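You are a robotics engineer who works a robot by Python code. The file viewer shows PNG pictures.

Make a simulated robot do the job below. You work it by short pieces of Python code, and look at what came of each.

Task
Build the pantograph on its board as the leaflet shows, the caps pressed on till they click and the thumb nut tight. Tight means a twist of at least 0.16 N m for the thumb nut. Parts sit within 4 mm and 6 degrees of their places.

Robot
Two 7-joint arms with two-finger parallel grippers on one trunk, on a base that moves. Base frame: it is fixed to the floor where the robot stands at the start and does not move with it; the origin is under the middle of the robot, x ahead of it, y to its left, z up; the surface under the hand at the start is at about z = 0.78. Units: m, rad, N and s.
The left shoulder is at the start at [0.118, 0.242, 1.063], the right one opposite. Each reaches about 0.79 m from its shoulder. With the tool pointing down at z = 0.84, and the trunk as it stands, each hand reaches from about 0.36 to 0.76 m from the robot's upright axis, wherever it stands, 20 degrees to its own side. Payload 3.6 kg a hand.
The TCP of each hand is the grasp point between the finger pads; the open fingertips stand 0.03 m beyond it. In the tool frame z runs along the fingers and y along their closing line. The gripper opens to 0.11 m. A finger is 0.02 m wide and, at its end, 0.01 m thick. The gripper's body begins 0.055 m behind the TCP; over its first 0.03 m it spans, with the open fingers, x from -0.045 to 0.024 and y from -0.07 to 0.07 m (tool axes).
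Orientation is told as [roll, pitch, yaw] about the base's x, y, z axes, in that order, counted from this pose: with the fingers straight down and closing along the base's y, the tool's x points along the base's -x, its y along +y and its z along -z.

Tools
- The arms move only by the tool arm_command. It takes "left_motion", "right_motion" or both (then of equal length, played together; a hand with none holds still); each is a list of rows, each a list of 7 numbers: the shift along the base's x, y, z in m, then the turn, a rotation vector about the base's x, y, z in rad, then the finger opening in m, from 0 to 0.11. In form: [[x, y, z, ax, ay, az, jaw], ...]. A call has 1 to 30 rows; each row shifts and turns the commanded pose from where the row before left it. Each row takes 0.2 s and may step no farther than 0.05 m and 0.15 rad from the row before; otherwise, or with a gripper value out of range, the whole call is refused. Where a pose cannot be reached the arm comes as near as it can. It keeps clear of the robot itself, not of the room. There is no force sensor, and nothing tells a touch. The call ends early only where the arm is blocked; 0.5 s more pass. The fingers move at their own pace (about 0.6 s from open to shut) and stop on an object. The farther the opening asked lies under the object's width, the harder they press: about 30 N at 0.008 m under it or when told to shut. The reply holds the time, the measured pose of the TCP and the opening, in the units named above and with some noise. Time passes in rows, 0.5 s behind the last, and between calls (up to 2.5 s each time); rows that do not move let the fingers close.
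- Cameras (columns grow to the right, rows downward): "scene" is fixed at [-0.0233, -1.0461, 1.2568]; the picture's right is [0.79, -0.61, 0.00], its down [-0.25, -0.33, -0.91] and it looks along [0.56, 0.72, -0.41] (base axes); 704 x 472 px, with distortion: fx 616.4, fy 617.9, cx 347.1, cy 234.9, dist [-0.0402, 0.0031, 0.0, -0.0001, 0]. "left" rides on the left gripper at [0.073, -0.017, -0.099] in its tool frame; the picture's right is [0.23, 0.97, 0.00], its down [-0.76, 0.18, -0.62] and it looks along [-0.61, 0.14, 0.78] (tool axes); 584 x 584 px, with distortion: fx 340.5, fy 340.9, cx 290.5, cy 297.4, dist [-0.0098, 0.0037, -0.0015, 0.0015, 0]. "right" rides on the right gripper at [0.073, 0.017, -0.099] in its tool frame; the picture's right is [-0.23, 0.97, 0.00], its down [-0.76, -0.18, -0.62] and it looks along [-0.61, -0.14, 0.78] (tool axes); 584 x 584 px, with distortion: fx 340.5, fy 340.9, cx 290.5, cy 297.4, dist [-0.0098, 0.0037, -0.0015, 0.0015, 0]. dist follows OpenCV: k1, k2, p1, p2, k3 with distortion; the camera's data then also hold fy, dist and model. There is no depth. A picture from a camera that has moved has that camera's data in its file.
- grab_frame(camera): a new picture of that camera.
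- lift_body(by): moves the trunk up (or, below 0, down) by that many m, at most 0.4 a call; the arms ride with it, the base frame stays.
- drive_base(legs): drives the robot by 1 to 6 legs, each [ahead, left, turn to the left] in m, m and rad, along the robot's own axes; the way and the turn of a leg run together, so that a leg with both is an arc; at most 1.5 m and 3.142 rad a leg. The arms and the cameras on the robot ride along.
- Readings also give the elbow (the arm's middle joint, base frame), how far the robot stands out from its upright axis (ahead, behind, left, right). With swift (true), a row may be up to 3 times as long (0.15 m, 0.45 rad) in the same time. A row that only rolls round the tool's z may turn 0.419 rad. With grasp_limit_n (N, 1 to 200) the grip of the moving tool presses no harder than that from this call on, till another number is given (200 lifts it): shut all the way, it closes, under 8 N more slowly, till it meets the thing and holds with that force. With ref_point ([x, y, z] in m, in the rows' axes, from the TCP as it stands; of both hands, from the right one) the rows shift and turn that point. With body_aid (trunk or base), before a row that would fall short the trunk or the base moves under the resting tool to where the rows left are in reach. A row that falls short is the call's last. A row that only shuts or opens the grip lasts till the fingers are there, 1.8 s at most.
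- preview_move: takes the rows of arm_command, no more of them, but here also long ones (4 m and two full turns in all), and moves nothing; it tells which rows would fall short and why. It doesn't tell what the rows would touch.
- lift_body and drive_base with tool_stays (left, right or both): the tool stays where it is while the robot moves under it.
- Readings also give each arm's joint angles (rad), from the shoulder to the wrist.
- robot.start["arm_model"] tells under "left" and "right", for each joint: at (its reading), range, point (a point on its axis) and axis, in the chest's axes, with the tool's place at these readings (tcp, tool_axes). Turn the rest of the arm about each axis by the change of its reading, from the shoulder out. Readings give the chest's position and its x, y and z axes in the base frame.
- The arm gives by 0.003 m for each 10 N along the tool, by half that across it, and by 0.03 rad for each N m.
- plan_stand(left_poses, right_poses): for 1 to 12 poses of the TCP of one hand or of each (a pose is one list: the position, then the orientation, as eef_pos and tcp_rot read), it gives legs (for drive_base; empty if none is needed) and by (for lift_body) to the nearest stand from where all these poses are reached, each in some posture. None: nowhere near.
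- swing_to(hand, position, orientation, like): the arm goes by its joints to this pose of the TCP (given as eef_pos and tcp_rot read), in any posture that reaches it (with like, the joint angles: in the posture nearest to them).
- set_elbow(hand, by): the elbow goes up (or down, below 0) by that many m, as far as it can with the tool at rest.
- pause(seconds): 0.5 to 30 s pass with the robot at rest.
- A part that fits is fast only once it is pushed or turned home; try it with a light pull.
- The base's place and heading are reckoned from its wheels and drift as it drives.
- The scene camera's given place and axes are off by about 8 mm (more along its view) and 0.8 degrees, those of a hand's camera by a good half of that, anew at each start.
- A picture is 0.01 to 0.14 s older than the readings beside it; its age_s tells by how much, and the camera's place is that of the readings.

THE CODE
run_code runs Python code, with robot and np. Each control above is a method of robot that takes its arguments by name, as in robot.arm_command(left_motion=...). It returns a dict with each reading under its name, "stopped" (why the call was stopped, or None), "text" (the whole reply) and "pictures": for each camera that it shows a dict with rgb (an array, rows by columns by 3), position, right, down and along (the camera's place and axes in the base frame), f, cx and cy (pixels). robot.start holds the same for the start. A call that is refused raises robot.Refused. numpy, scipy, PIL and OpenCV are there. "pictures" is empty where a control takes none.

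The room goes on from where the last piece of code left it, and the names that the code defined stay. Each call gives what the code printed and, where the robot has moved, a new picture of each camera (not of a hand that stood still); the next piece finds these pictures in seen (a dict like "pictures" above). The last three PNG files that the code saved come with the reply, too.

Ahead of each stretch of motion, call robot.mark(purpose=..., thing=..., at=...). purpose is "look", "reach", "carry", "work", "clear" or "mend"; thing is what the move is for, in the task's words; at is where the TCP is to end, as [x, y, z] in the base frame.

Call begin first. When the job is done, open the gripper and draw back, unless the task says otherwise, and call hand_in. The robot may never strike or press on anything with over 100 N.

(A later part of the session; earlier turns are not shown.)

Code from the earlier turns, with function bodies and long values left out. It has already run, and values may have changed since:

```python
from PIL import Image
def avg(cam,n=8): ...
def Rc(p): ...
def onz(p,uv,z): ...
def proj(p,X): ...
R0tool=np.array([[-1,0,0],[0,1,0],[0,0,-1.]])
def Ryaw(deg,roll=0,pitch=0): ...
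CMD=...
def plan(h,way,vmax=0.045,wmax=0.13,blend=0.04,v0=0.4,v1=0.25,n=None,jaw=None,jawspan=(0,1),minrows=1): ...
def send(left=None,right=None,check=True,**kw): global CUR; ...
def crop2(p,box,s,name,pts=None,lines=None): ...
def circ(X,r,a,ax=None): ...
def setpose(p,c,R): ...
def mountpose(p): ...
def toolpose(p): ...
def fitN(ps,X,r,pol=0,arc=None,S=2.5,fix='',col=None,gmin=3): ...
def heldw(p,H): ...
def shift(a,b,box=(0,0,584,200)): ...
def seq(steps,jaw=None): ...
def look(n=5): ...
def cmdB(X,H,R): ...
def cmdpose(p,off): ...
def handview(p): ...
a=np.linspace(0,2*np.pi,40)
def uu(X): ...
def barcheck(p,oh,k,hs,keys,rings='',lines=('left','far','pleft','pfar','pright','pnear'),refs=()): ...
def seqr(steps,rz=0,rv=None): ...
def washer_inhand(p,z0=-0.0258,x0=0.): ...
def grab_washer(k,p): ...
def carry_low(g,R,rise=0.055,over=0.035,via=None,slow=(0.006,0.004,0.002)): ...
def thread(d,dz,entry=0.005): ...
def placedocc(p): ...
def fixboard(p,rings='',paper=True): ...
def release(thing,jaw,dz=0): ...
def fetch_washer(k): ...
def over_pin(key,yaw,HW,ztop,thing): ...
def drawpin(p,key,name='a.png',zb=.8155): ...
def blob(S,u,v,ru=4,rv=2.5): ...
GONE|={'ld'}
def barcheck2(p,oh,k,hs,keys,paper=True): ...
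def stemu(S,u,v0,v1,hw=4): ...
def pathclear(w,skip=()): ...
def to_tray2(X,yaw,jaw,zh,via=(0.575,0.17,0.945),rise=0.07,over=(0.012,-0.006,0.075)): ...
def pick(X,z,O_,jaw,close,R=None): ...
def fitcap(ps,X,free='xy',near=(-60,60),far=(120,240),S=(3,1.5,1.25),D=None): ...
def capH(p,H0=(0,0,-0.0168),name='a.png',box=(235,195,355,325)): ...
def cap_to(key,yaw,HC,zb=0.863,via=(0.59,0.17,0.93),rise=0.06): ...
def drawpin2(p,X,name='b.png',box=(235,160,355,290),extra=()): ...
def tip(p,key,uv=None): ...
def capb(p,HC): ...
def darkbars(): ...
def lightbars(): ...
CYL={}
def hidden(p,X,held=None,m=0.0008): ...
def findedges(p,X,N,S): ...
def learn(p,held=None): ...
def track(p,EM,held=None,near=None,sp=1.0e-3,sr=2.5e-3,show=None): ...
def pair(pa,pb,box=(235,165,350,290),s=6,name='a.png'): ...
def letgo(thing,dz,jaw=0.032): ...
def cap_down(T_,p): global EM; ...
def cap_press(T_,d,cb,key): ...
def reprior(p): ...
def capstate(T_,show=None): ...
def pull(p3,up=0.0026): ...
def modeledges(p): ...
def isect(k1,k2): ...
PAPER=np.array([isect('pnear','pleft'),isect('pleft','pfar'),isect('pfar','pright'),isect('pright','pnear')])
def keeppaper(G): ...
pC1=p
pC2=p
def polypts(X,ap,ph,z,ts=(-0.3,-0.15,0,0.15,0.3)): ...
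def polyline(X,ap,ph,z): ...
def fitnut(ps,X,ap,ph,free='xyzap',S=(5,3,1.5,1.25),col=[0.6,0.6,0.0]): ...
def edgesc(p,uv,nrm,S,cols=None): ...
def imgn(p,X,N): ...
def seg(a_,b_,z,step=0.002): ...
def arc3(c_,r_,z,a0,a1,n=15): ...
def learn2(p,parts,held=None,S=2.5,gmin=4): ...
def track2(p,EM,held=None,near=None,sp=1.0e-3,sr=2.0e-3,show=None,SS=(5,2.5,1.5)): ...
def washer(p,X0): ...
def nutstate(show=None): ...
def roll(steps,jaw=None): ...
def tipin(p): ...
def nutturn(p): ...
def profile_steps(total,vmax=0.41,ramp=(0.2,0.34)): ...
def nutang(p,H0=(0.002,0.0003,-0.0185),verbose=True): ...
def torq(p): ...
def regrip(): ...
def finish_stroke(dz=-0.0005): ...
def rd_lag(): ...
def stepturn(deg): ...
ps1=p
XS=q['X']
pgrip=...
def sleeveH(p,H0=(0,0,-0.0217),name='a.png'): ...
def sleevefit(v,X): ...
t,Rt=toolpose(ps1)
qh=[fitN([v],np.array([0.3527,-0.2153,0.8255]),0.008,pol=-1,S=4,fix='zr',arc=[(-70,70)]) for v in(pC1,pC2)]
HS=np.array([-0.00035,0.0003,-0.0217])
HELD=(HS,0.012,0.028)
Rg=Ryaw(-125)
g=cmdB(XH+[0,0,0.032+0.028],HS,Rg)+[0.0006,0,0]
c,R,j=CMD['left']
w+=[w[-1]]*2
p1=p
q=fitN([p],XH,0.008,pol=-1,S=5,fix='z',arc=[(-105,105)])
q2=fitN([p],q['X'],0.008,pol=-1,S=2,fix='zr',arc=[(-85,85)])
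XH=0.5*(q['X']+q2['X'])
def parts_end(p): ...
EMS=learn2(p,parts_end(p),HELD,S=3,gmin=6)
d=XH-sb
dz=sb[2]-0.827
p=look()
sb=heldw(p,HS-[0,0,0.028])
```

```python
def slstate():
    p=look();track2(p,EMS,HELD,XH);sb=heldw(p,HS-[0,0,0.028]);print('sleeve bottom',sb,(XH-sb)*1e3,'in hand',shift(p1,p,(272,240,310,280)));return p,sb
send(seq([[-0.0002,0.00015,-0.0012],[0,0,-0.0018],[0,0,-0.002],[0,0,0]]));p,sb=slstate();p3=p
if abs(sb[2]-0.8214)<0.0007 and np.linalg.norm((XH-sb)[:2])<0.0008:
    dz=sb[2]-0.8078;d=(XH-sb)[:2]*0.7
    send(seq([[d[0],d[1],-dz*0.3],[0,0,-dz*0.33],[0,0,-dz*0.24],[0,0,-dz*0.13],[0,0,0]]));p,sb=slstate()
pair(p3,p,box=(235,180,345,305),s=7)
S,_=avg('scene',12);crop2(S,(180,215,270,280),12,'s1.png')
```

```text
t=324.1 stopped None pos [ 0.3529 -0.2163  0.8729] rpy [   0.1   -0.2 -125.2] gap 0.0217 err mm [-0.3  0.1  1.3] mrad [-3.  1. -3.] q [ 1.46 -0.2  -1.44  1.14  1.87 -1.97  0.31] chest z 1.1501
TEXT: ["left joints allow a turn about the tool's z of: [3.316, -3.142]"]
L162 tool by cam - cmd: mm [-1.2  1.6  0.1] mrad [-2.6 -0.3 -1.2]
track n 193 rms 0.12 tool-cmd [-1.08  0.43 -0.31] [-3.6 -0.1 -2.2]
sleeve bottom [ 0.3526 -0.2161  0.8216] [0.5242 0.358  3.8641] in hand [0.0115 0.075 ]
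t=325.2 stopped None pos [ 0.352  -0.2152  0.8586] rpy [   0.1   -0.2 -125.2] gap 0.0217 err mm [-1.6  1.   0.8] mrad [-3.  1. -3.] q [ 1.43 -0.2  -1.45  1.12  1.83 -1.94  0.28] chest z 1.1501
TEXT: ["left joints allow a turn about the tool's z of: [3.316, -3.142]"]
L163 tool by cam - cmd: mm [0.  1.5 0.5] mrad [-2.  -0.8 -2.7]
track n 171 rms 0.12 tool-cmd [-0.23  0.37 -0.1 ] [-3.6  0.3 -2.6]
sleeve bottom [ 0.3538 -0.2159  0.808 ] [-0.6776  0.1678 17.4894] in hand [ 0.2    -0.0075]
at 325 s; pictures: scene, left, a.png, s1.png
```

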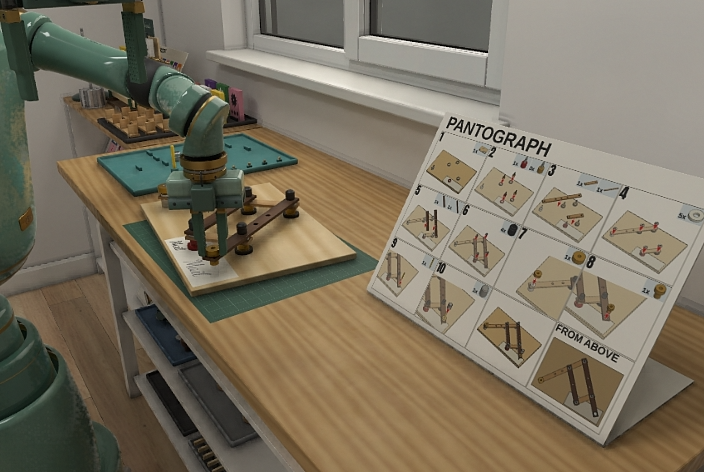

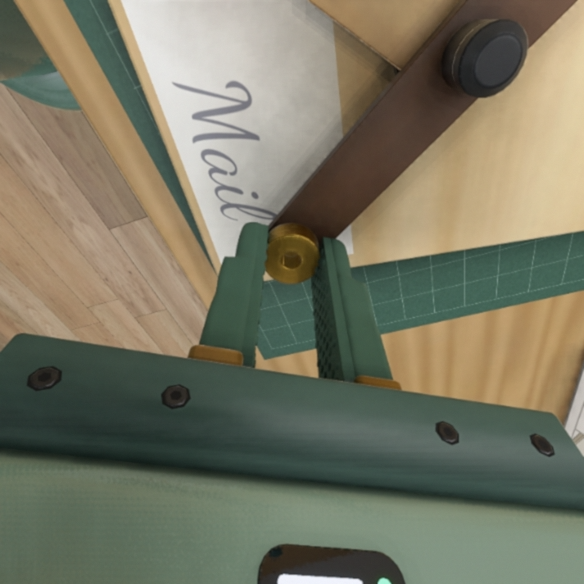

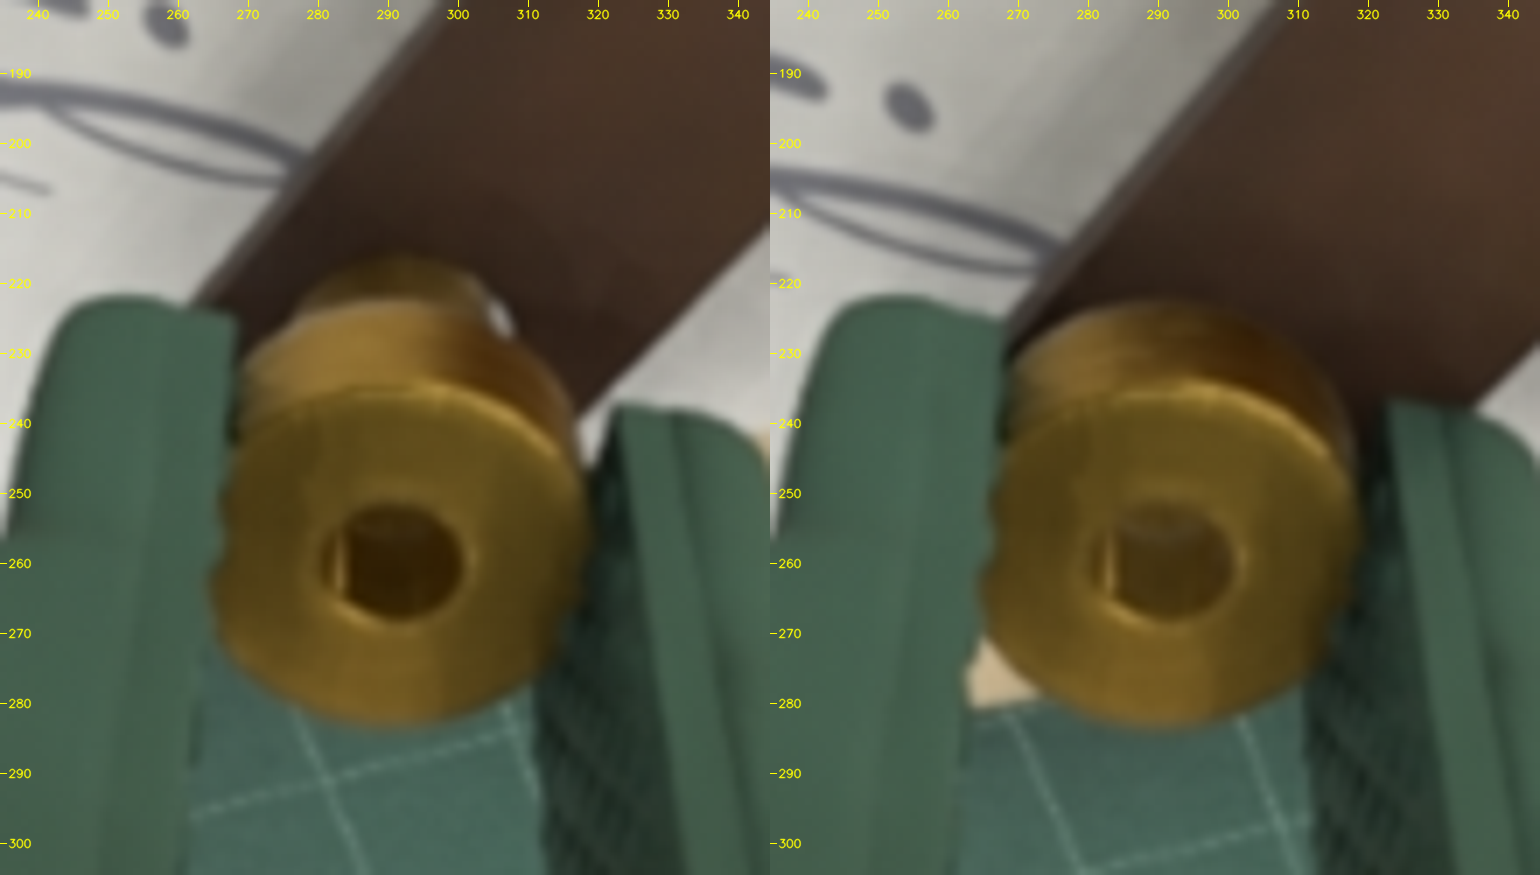

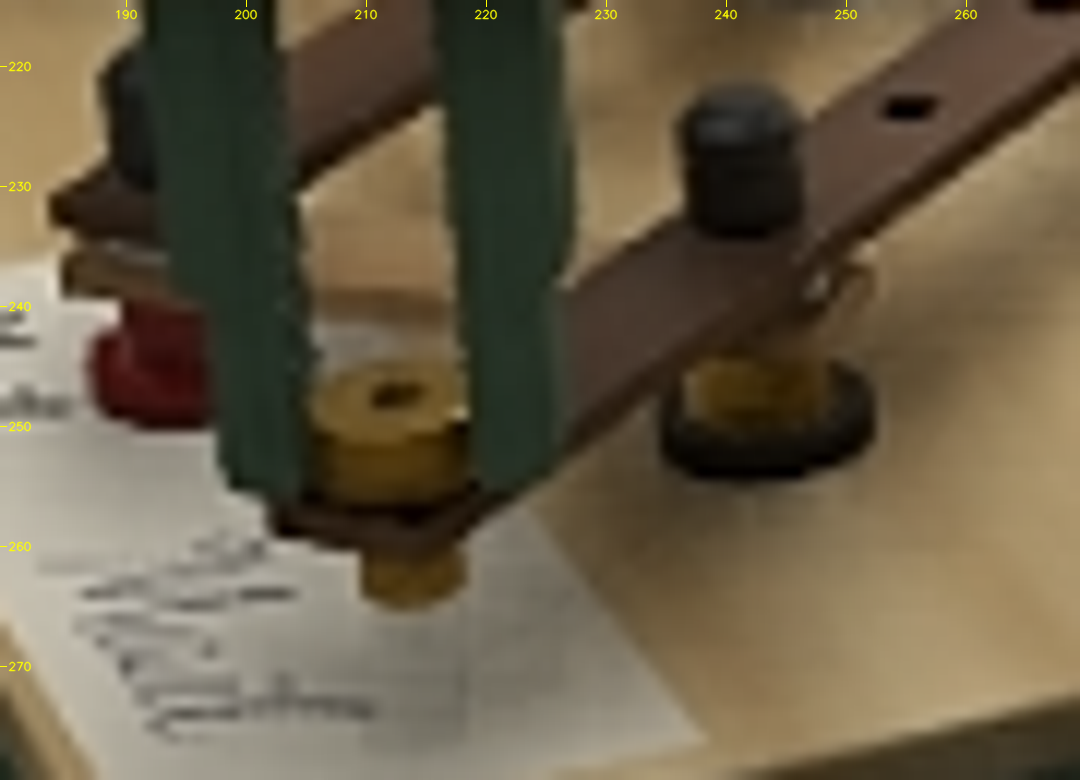

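```python
robot.mark(purpose='clear',thing='brass sleeve',at=list(CMD['left'][0]+[0,0,0.06]))
c,R,j=CMD['left'];c=c+[-0.0005,0.0001,-0.0003];send([(c,R,j),(c,R,0.034)]);p=look();psl=p
track2(p,EMS,None,XH)
q=fitN([p],XH+[0,0,0.01],0.012,pol=0,S=3,fix='z',arc=[(-45,45),(130,230)]);print('sleeve top',q['X'],q['r'],q['rms'])
qb=fitN([p],q['X'],0.0043,pol=1,S=2.5,fix='z');print('bore',qb['X'],qb['r'],qb['rms'])
crop2(p,(235,195,345,305),8,'b.png',lines=[proj(p,circ(q['X'],q['r'],a)),proj(p,circ(qb['X'],qb['r'],a))])
XP=np.array([0.5070,0.2720,0.87]);O_=np.array([-0.0010,0.0014,0.0010])
c,R,j=CMD['left'];Rg=Ryaw(-55);g=np.r_[XP[:2],0.917]-O_
w=plan('left',[(c+[0,0,0.075],R),(np.array([0.445,0.05,0.955]),Ryaw(-85)),(g+[-0.003,-0.01,0.035],Rg),(g,Rg)],blend=0.045,jaw=0.03,jawspan=(0.3,0.7));w+=[w[-1]]*2
cl=pathclear(w,skip=('capB',));print(len(w),cl);assert cl[0]>8
robot.mark(purpose='reach',thing='pencil',at=[*XP[:2],0.884])
send(w);p=look();cmdpose(p,O_);pp1=p
crop2(p,(230,150,350,300),7,'a.png')
S,_=avg('scene',16);SP=S
Image.fromarray(np.hstack([crop2(S,(155,125,195,190),14,None),crop2(S,(190,215,250,280),14,None)])).save('s1.png')
```

```text
t=325.9 stopped None pos [ 0.3524 -0.2155  0.8594] rpy [  -0.1   -0.2 -125.2] gap 0.0339 err mm [-0.7  0.6  1.9] mrad [-2.  3. -3.] q [ 1.43 -0.2  -1.45  1.13  1.83 -1.94  0.28] chest z 1.1502
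TEXT: ["left joints allow a turn about the tool's z of: [3.316, -3.142]"]
L164 tool by cam - cmd: mm [-1.9  0.8  0.8] mrad [-0.6 -0.7 -2.6]
track n 180 rms 0.21 tool-cmd [-0.55  0.5   0.5 ] [-3.8  0.9 -0.5]
sleeve top [ 0.3535 -0.215   0.8355] 0.011914057042188524 0.26522354572481693
bore [ 0.3536 -0.2151  0.8355] 0.003969108561776801 0.148817826229693
17 (np.float64(18.8), 'pencil', 14)
t=329.5 stopped None pos [0.506  0.2718 0.9175] rpy [ -0.2  -0.3 -55.4] gap 0.0304 err mm [-2.   1.2  1.5] mrad [-6. -0. -7.] q [ 1.56  1.52 -1.51  2.27  2.03 -1.77  0.87] chest z 1.148
TEXT: ["left joints allow a turn about the tool's z of: [3.84, -2.094]"]
L165 tool by cam - cmd: mm [-2.6  1.2  3. ] mrad [-3.5  0.9 -5.9]
at 330 s; pictures: scene, left, b.png, a.png, s1.png
```

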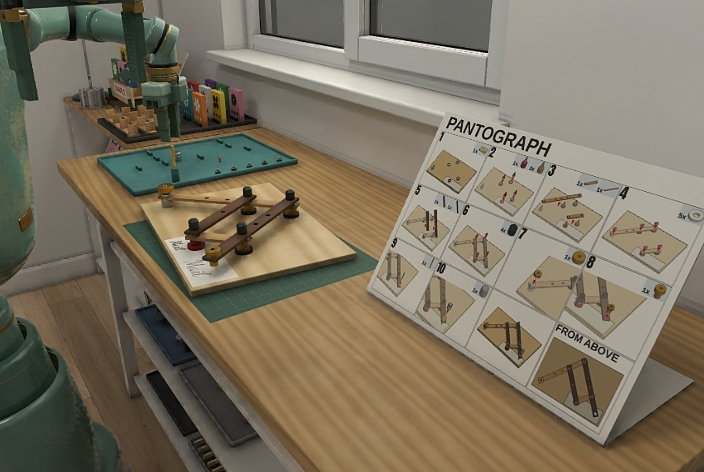

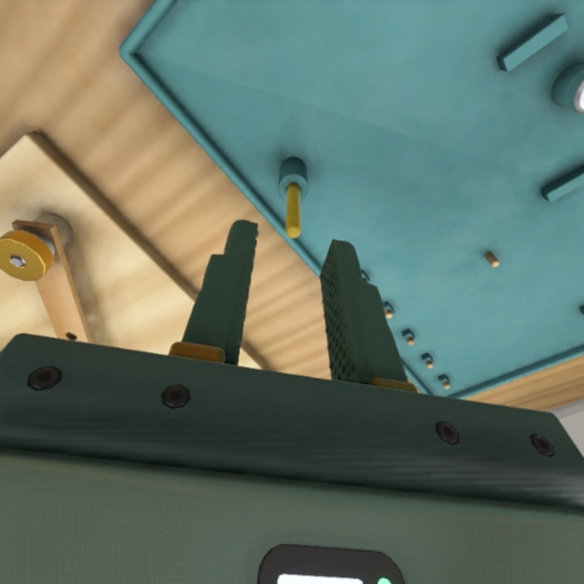

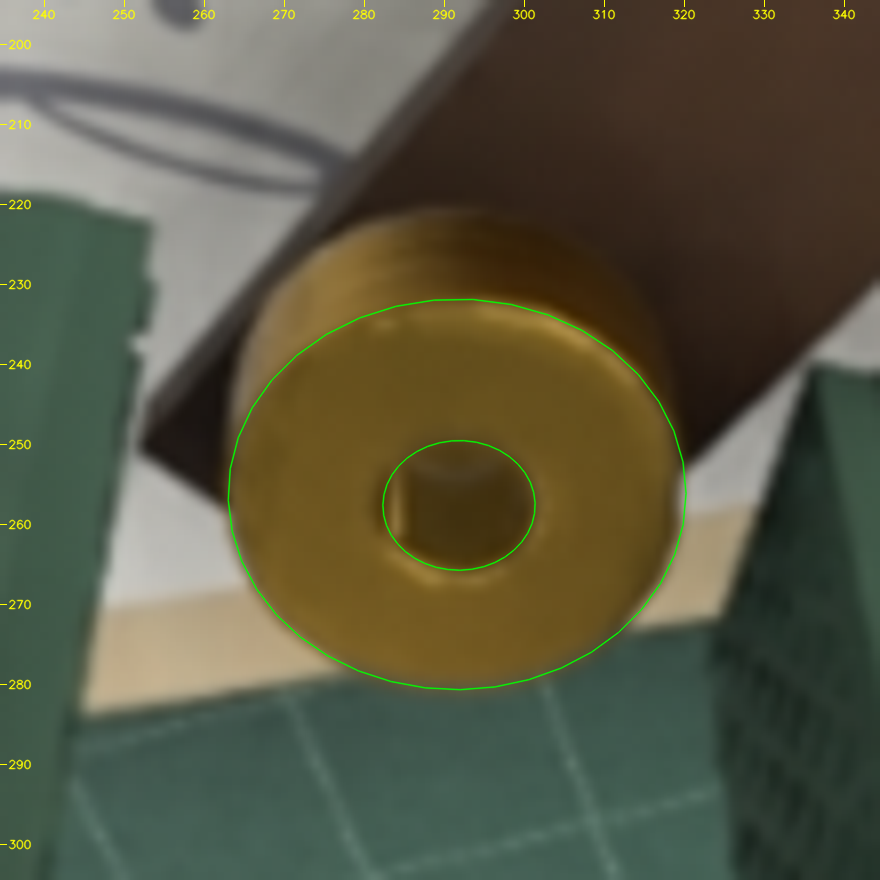

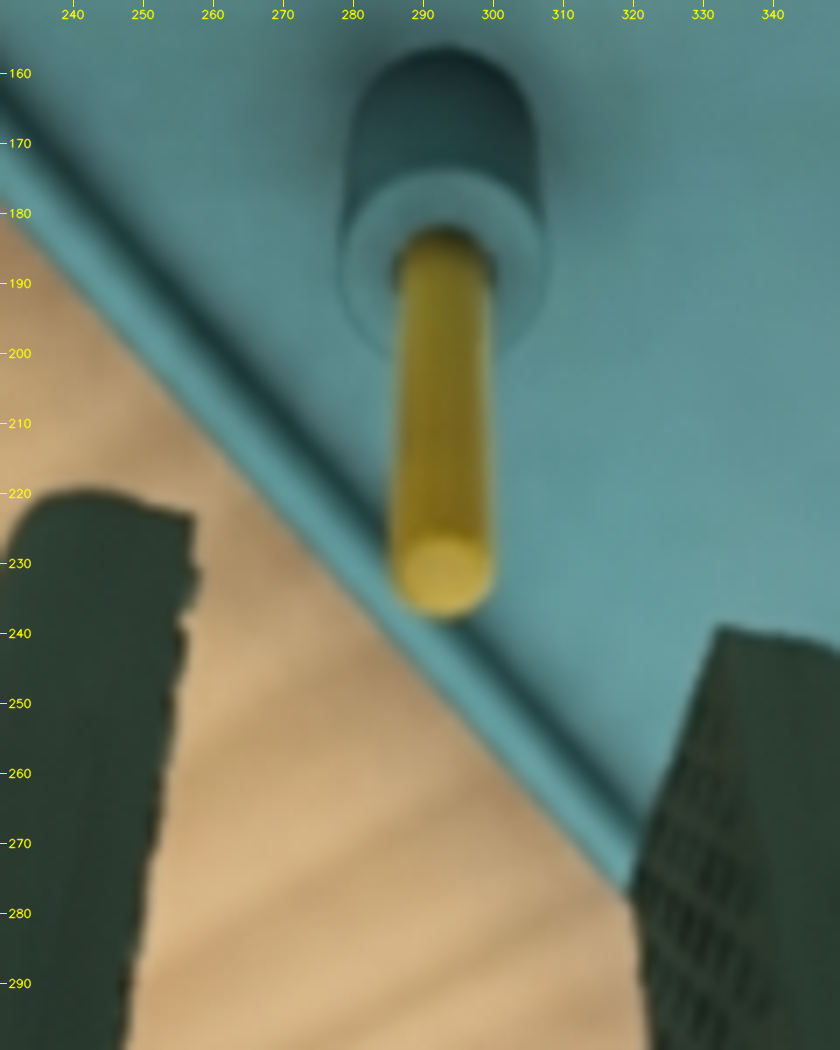

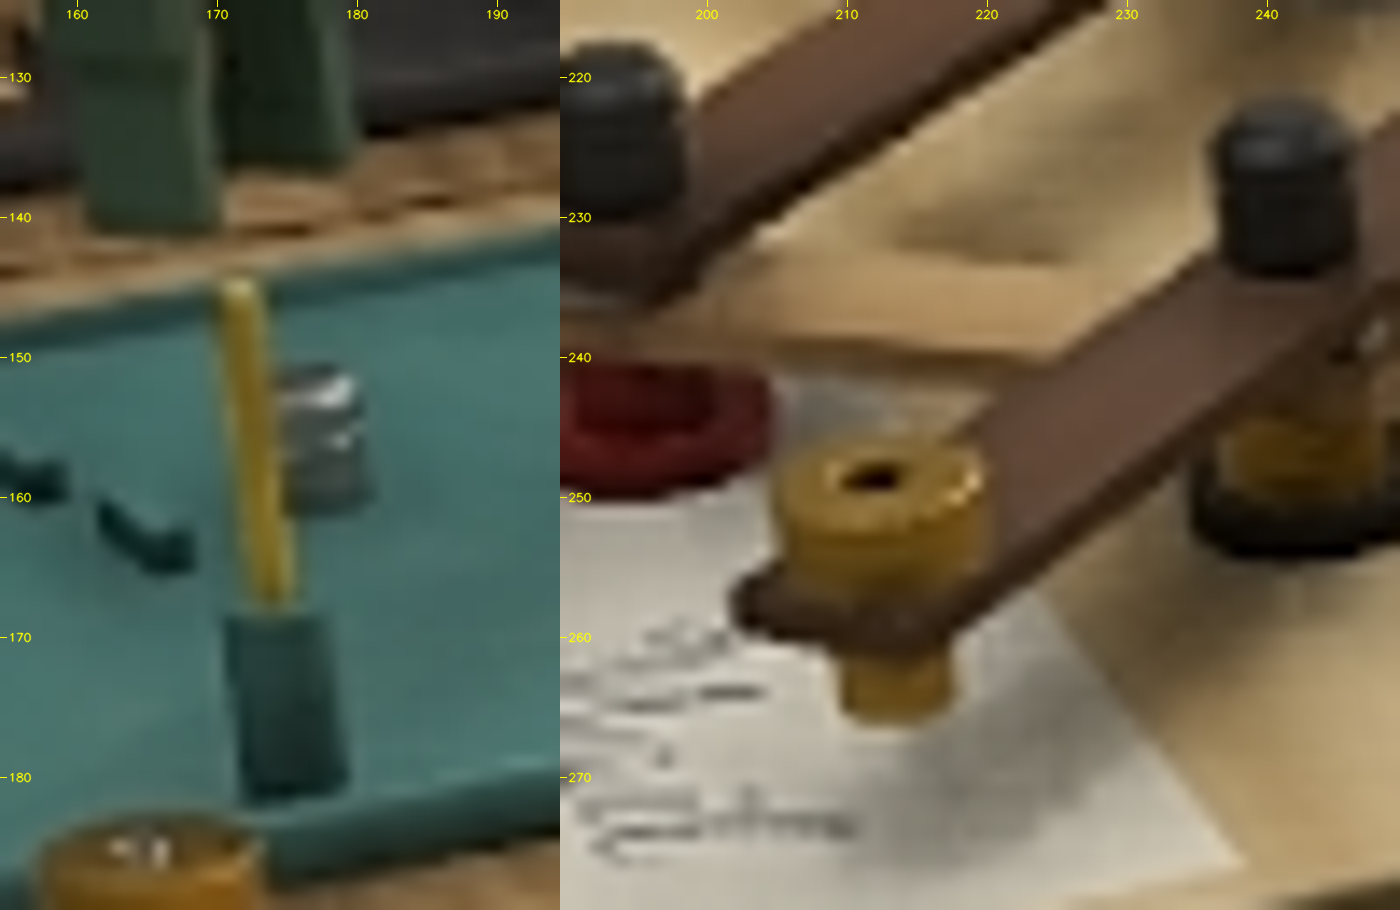

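```python
O_=np.array([-0.0015,0.0014,0.0014]);mountpose(p);t,_=toolpose(p);setpose(p,p['position']+p['cmd'][0]+O_-t,Rc(p))
X0=onz(p,(293,170),0.7856)
hb=fitN([p],X0,0.009,pol=1,S=3,fix='zr',arc=[(-80,80)]);print('base',hb['X'],hb['rms'])
for z in(0.816,0.818,0.82):
    ht=fitN([p],onz(p,(293,188),z),0.009,pol=0,S=2,fix='z',arc=[(-130,130)]);print('holder top',ht['X'],ht['r'],ht['rms'])
for z in(0.866,0.868,0.87,0.872): print(z,onz(p,(292.9,231.9),z))
pt=fitN([p],onz(p,(292.9,231.9),0.87),0.0033,pol=-1,S=1.8,fix='z',col=[0.7,0.7,0]);print(pt['X'],pt['r'],pt['rms'])
print(proj(SP,np.array([[*hb['X'][:2],z] for z in(0.7856,0.82,0.87)])))
crop2(p,(260,150,330,245),10,'a.png',lines=[proj(p,circ([*hb['X'][:2],z],r_,a)) for z,r_ in((0.7856,0.009),(0.819,0.009),(0.819,0.0035),(0.87,0.0035))]);
```

```text
base [0.507  0.2731 0.7856] 0.06926640478259226
holder top [0.5077 0.2725 0.816 ] 0.009116954165843445 0.2419258372294172
holder top [0.5071 0.273  0.818 ] 0.009025667359757742 0.24172675523192733
holder top [0.5066 0.2735 0.82  ] 0.008934412998205746 0.24193561315236922
0.866 [0.5092 0.2712 0.866 ]
0.868 [0.5084 0.2719 0.868 ]
0.87 [0.5076 0.2726 0.87  ]
0.872 [0.5068 0.2733 0.872 ]
[0.5078 0.2728 0.87  ] 0.00297275444235879 0.24949319179416451
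[[179.8007 177.7886]
 [178.1793 163.6939]
 [175.7791 142.7206]]
at 330 s; pictures: a.png
```

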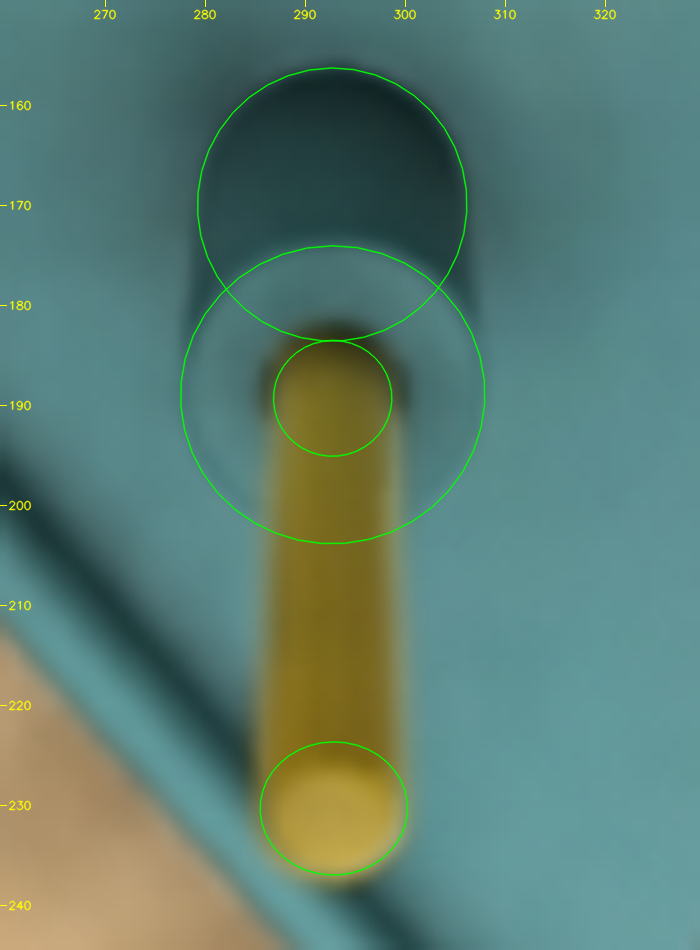

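```python
XP=np.array([0.5071,0.2730,0.8712]);O2=np.array([-0.0013,0.0013,0.0010])
c,R,j=CMD['left'];gc=np.r_[XP[:2],0.881]-O2
w=plan('left',[(gc+[0,0,0.018],R),(gc,R)],vmax=0.018,blend=0.004,v1=0.2,jaw=0.02,jawspan=(0,0.8));w+=[(gc,R,0.0)]*4
send(w,grasp_limit_n=12);p=look();pgrip=p;cmdpose(p,O2)
hb2=fitN([p],hb['X'],0.009,pol=1,S=4,fix='zr',arc=[(-80,80)]);print('base',hb2['X'],hb2['rms'])
h=handview(p);t,Rt=toolpose(p);RH=Rt@R0tool.T;HB=RH.T@(hb2['X']-t);print('holder base in hand',HB*1e3)
crop2(h,(250,165,335,300),7,'a.png',lines=[proj(h,circ([*HB[:2],z],r_,a)) for z,r_ in((HB[2],0.009),(HB[2]+0.0324,0.009),(HB[2]+0.0324,0.0036),(HB[2]+0.0856,0.0036))]);
```

```text
t=332.4 stopped None pos [0.5066 0.2728 0.8816] rpy [ -0.2  -0.1 -55.5] gap 0.0059 err mm [-1.8  1.1  1.6] mrad [-3.  1. -8.] q [ 1.48  1.51 -1.55  2.24  1.89 -1.65  0.81] chest z 1.1481
TEXT: ["left joints allow a turn about the tool's z of: [3.84, -2.094]"]
L166 tool by cam - cmd: mm [-2.   1.   0.4] mrad [-2.5  1.8 -7.5]
base [0.5064 0.2725 0.7856] 0.0969296016148011
holder base in hand [  0.0926  -0.3577 -95.3469]
at 332 s; pictures: scene, left, a.png
```

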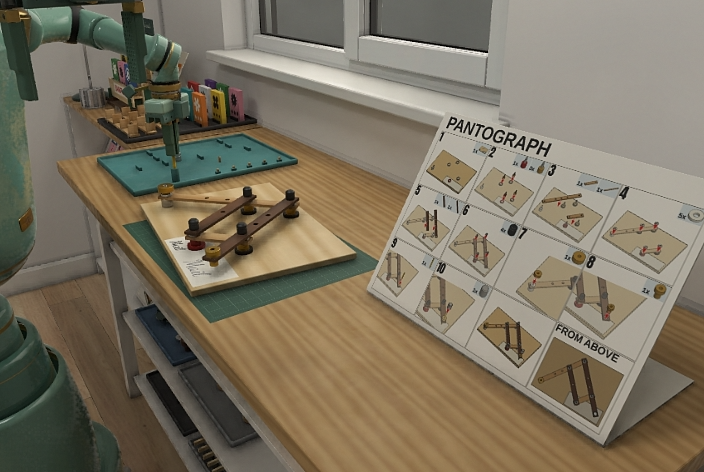

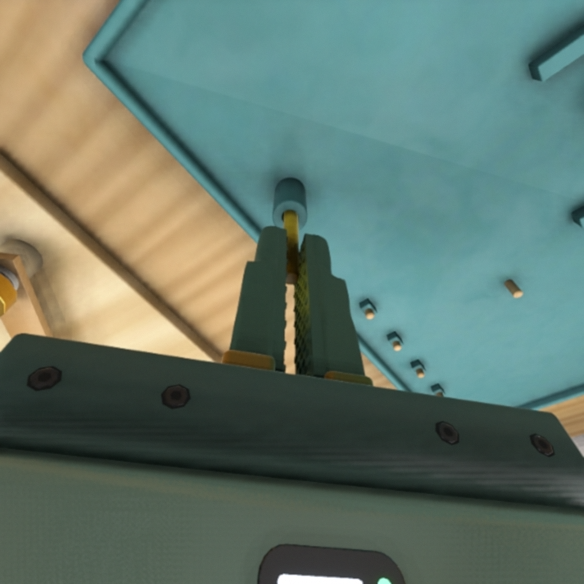

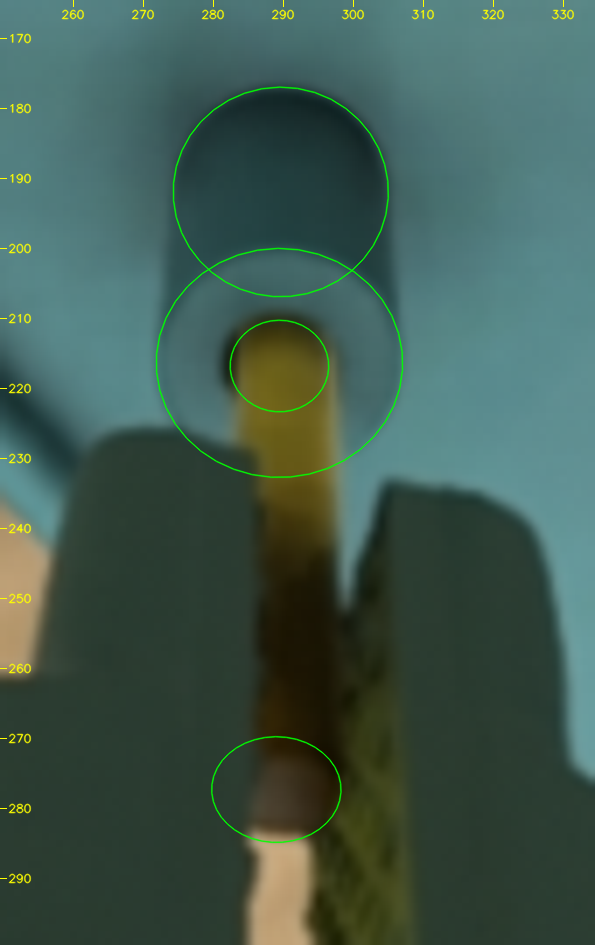

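```python
GONE.add('pencil');HP=np.array([0.0,0.0001,-0.0953]);XB=np.array([0.3530,-0.2158,0.834])
c,R,j=CMD['left'];Rg=R;g=cmdB(XB+[0,0,0.016],HP,Rg)+[0.0004,0.0003,0]
w0=[(c+[0,0,dz],R,j) for dz in(0.005,0.016,0.032)]
sv=CMD['left'];CMD['left']=list(w0[-1])
w=plan('left',[(c+[0,0,0.095],R),(g+[0,0,0.03],Rg),(g,Rg)],blend=0.035,v0=0.4,v1=0.15);CMD['left']=sv
w=w0+w+[w[-1]]*2
print(len(w),[np.round(x_[0]+HP,3).tolist() for x_ in w])
robot.mark(purpose='carry',thing='pencil',at=[*XB[:2],0.888])
send(w);p=look();p1=p
reprior(p);fixboard(p)
crop2(p,(245,135,335,260),8,'a.png',lines=[proj(p,circ(XB,r_,a)) for r_ in(0.012,0.004)],pts=[proj(p,heldw(p,HP))])
S,_=avg('scene',16);S_h=S
off=np.array([-1.0,1.5])
crop2(S,(185,185,245,275),11,'s1.png',pts=[proj(S,heldw(p,HP+[0,0,dz]))+off for dz in(0,0.02,0.04,0.06)]+[proj(S,XB)+off])
```

```text
20 [[0.508, 0.272, 0.79], [0.508, 0.272, 0.801], [0.508, 0.272, 0.817], [0.508, 0.272, 0.844], [0.503, 0.253, 0.878], [0.489, 0.212, 0.88], [0.476, 0.17, 0.88], [0.463, 0.128, 0.88], [0.45, 0.087, 0.88], [0.437, 0.045, 0.88], [0.423, 0.003, 0.88], [0.41, -0.039, 0.88], [0.397, -0.08, 0.88], [0.384, -0.122, 0.88], [0.37, -0.164, 0.88], [0.359, -0.201, 0.879], [0.354, -0.217, 0.863], [0.354, -0.217, 0.85], [0.354, -0.217, 0.85], [0.354, -0.217, 0.85]]
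t=336.5 stopped None pos [ 0.3507 -0.2158  0.948 ] rpy [ -0.1  -0.1 -55.5] gap 0.0062 err mm [-3.   1.   2.4] mrad [-2. -0. -8.] q [ 1.72 -0.18 -1.55  1.19  2.14 -1.92  1.56] chest z 1.1495
TEXT: ["left joints allow a turn about the tool's z of: [4.887, -1.92]"]
L167 tool by cam - cmd: mm [-0.9  1.5  1.8] mrad [-3.3 -0.1 -6.5]
pts 25 med 0.11 [('far', 52, 0.03, 0.14), ('near', 29, -0.83, 0.21), ('pleft', 43, -0.0, 0.1), ('pfar', 20, -0.05, 0.06), ('pright', 69, 0.09, 0.06), ('pnear', 72, 0.18, 0.1)] | tool-cmd [-0.91  0.91 -1.15] [-3.1 -0.3 -7.1] sd [0.13 0.23 0.12 0.84 0.53 0.67]
at 337 s; pictures: scene, left, a.png, s1.png
```

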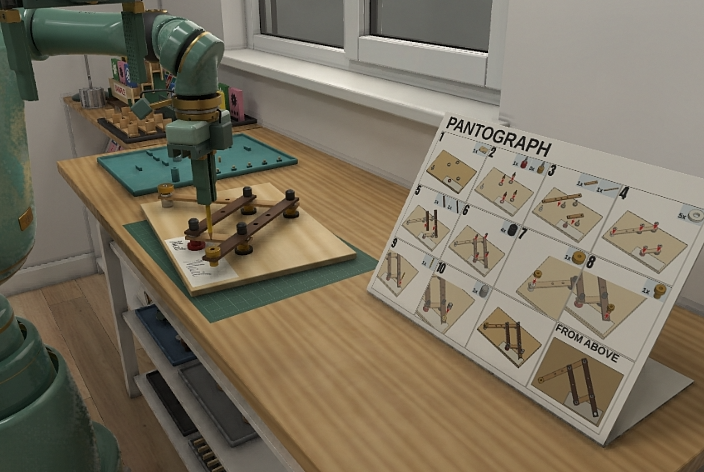

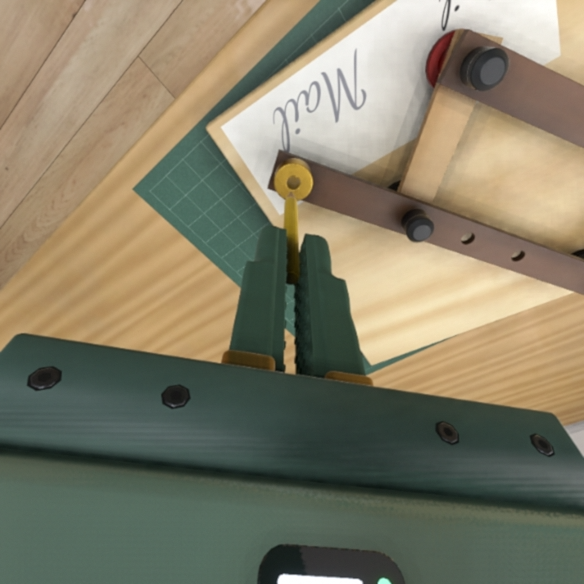

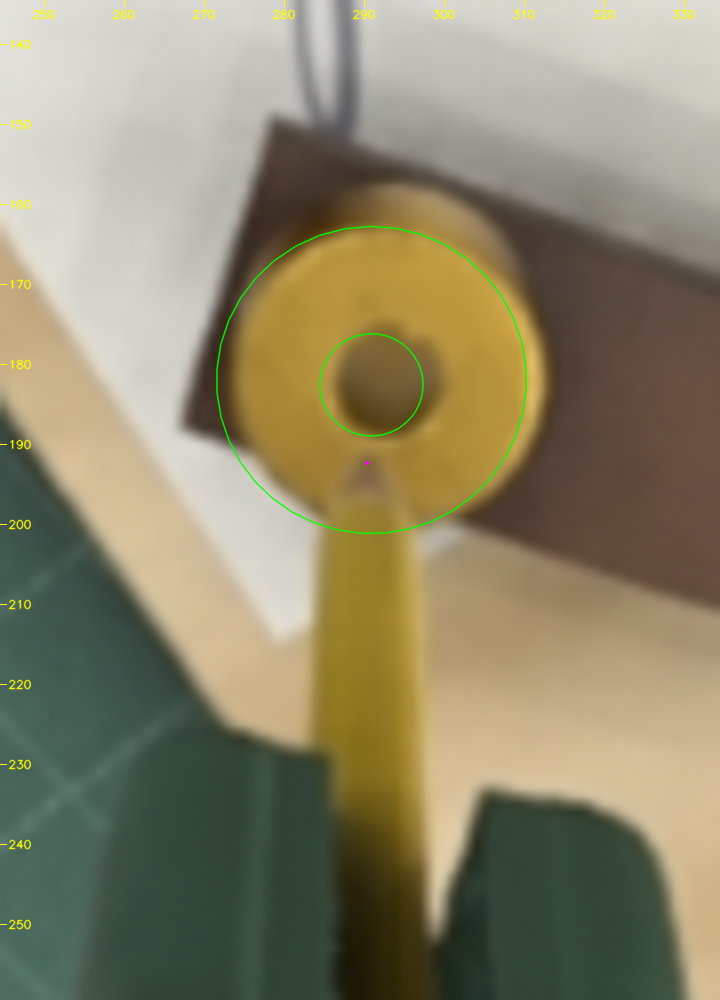

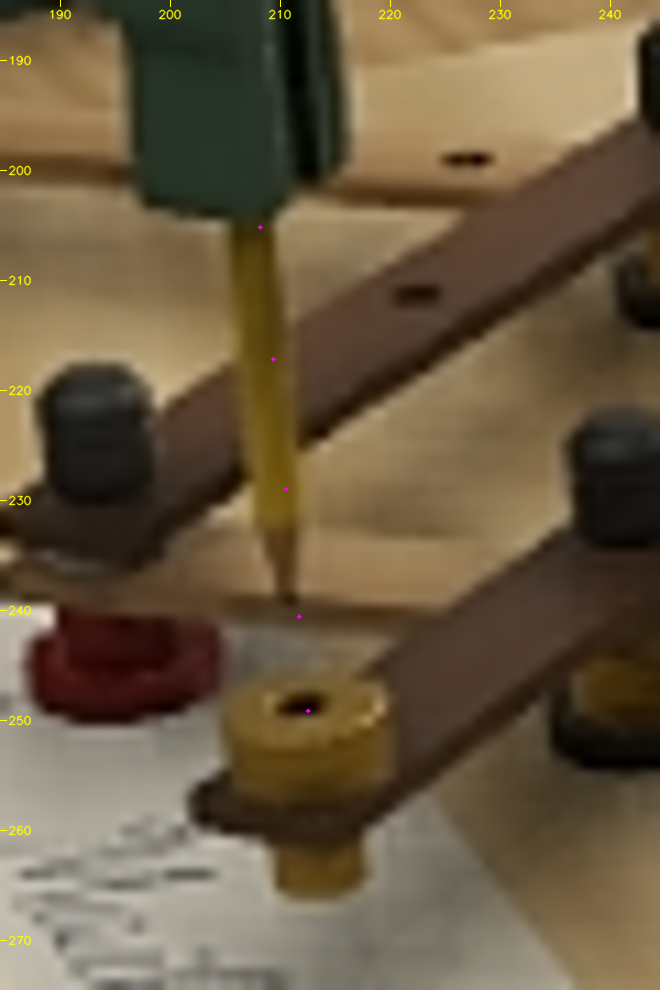

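```python
q=fitN([p],onz(p,(293.2,182),0.834),0.012,pol=0,S=2,fix='z',arc=[(-150,150)]);qb=fitN([p],q['X'],0.004,pol=1,S=2,fix='z');print(q['X'],q['r'],q['rms'],qb['X'],qb['r'])
XB=0.5*(q['X']+qb['X']);tp_=heldw(p,HP);d=XB-tp_;print(d*1e3)
CYL['S']=(*XB[:2],0.012,0.8245,0.834);HELD=(HP+[0,0,0.0856],0.0036,0.0856)
X,N=modeledges(p);m=np.linalg.norm(X[:,:2]-XB[:2],axis=1)<0.13
EMS=learn2(p,[(X[m],N[m])]+[seg(PAPER[i],PAPER[(i+1)%4],0.792,0.002) for i in range(4)],HELD,S=3,gmin=6)
d[:2]+=np.array([0.79,-0.61])*0.0003
dz=tp_[2]-0.825
send(seq([[d[0],d[1],-dz*0.3],[0,0,-dz*0.3],[0,0,-dz*0.22],[0,0,-dz*0.18],[0,0,0],[0,0,0]]));p=look();p2=p
track2(p,EMS,HELD,XB);tp_=heldw(p,HP);print(tp_,(XB-tp_)*1e3)
crop2(p,(245,155,335,260),8,'a.png',lines=[proj(p,circ(XB,r_,a)) for r_ in(0.012,0.004)])
S,_=avg('scene',16);crop2(S,(190,205,235,275),14,'s1.png')
```

```text
[ 0.3539 -0.2149  0.834 ] 0.011961367288701093 0.20267792791068176 [ 0.3537 -0.2146  0.834 ] 0.004258803114655022
[  0.8664   1.3311 -15.1457]
t=337.8 stopped None pos [ 0.3525 -0.2139  0.9234] rpy [ -0.1  -0.1 -55.4] gap 0.0062 err mm [-2.3  1.7  1.9] mrad [-2.  1. -7.] q [ 1.66 -0.18 -1.55  1.19  2.08 -1.91  1.54] chest z 1.1489
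TEXT: ["left joints allow a turn about the tool's z of: [4.887, -1.92]"]
L168 tool by cam - cmd: mm [-0.8  1.3  1.9] mrad [-1.7  1.6 -7.7]
track n 374 rms 0.14 tool-cmd [-0.21  0.97  0.08] [-3.1  1.8 -6.4]
[ 0.3545 -0.2149  0.8262] [-0.7404  0.1185  7.7679]
at 338 s; pictures: scene, left, a.png, s1.png
```

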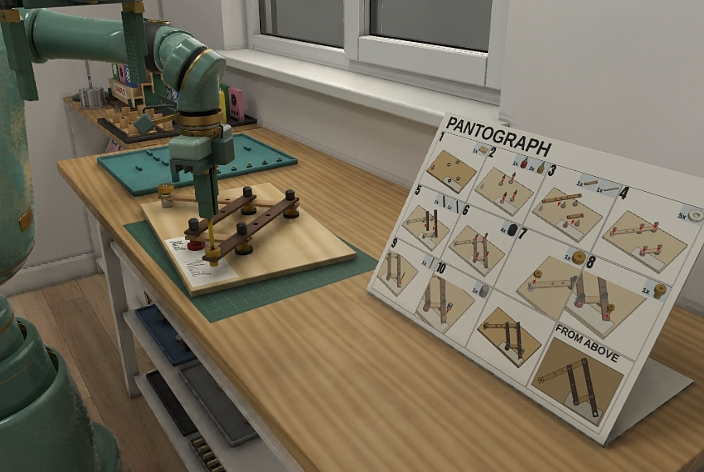

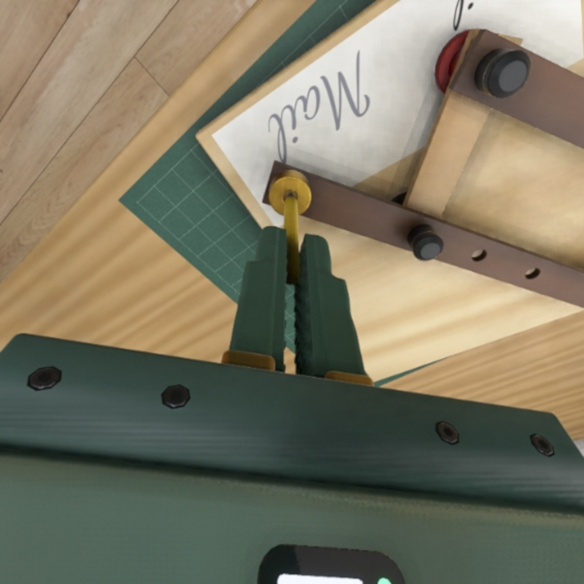

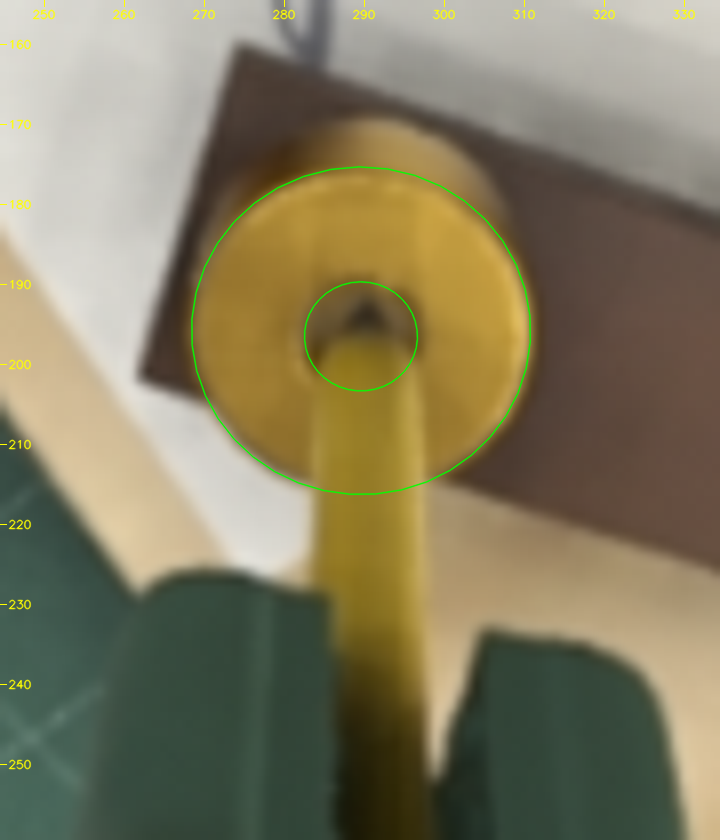

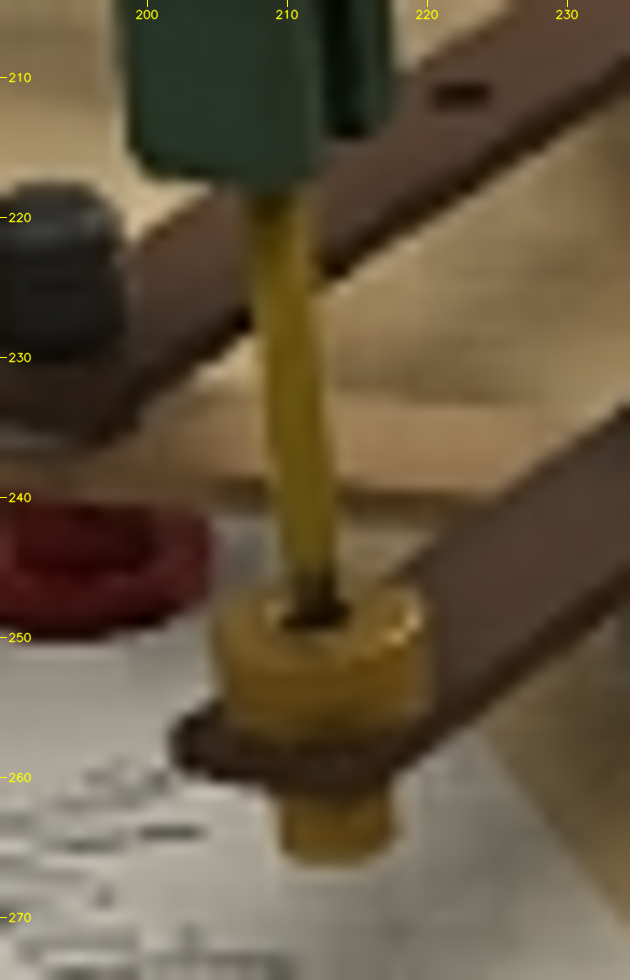

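```python
import inspect
Sb,_=avg('scene',6)
robot.mark(purpose='carry',thing='pencil',at=[0.3544,-0.2156,0.888])
c,R,j=CMD['left']
g=c+[-0.0004,0,-0.016]
w=[(c+[-0.0003,0,-0.002],R,0.0),(c+[-0.0004,0,-0.006],R,0.0),(c+[-0.0004,0,-0.011],R,0.0),(g,R,0.0),(g,R,0.0)]
send(w);p=look()
Sa,_=avg('scene',6)
pair(Sb,Sa,(185,185,245,275),8,'a.png')
track2(p,EMS,HELD,XB)
print(heldw(p,HP))
crop2(p,(200,130,400,330),4,'b.png')
```

```text
t=338.9 stopped None pos [ 0.3545 -0.2151  0.907 ] rpy [ -0.1  -0.1 -55.4] gap 0.0062 err mm [0.1 0.5 1.5] mrad [-2.  1. -7.] q [ 1.63 -0.18 -1.56  1.18  2.04 -1.88  1.52] chest z 1.1488
TEXT: ["left joints allow a turn about the tool's z of: [4.712, -1.92]"]
L169 tool by cam - cmd: mm [-1.4  2.   1.2] mrad [-1.2  1.1 -6.6]
track n 346 rms 0.17 tool-cmd [ 0.8   1.23 -0.01] [-2.5  2.3 -6.7]
[ 0.3551 -0.2146  0.8101]
at 339 s; pictures: scene, left, a.png, b.png
```

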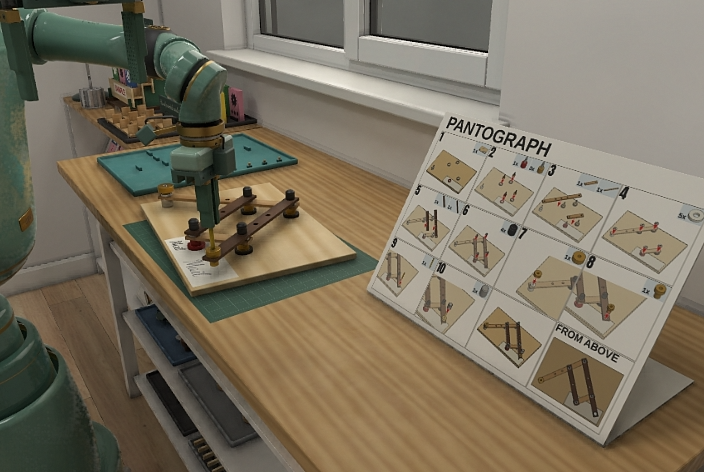

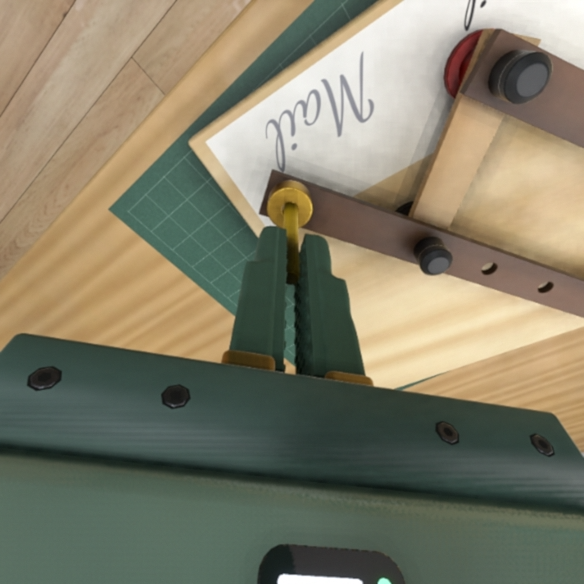

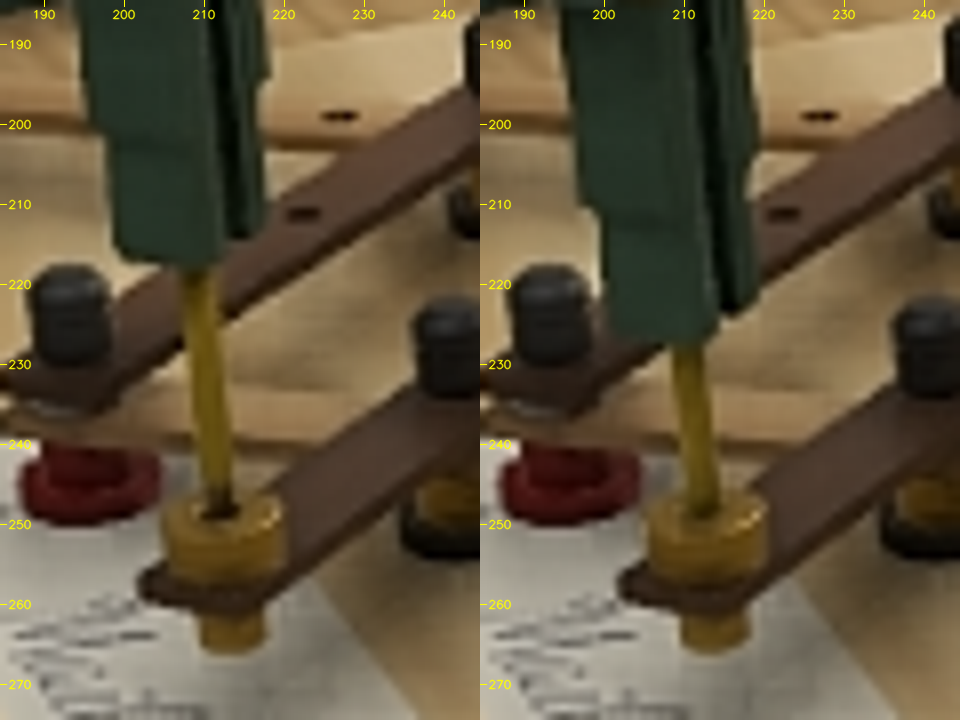

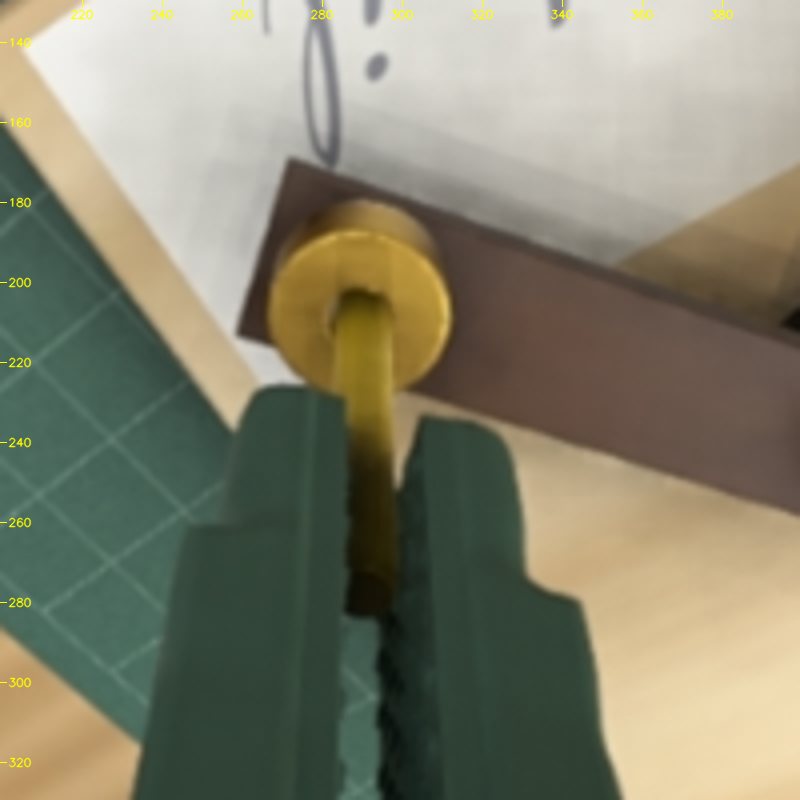

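```python
c,R,j=CMD['left']
dx=np.array([-0.0004,-0.0002,0])
w=[(c+dx+[0,0,-0.004],R,0.0),(c+dx+[0,0,-0.010],R,0.0),(c+dx+[0,0,-0.015],R,0.0),(c+dx+[0,0,-0.0175],R,0.0),(c+dx+[0,0,-0.0175],R,0.0)]
send(w);p=look()
Sc,_=avg('scene',8)
pair(Sa,Sc,(185,200,245,290),8,'a.png')
track2(p,EMS,HELD,XB)
print(heldw(p,HP))
crop2(p,(200,130,400,330),4,'b.png')
```

```text
t=340.1 stopped None pos [ 0.3528 -0.2142  0.8893] rpy [ -0.1  -0.1 -55.5] gap 0.0062 err mm [-1.2  1.6  1.3] mrad [-2.  1. -9.] q [ 1.59 -0.18 -1.57  1.17  2.   -1.85  1.51] chest z 1.1488
TEXT: ["left joints allow a turn about the tool's z of: [4.712, -1.92]"]
L170 tool by cam - cmd: mm [-1.   1.6  0.8] mrad [-3.5  1.5 -9.3]
track n 323 rms 0.14 tool-cmd [-0.06  1.15  0.01] [-4.1  1.5 -7.3]
[ 0.3539 -0.215   0.7927]
at 340 s; pictures: scene, left, a.png, b.png
```

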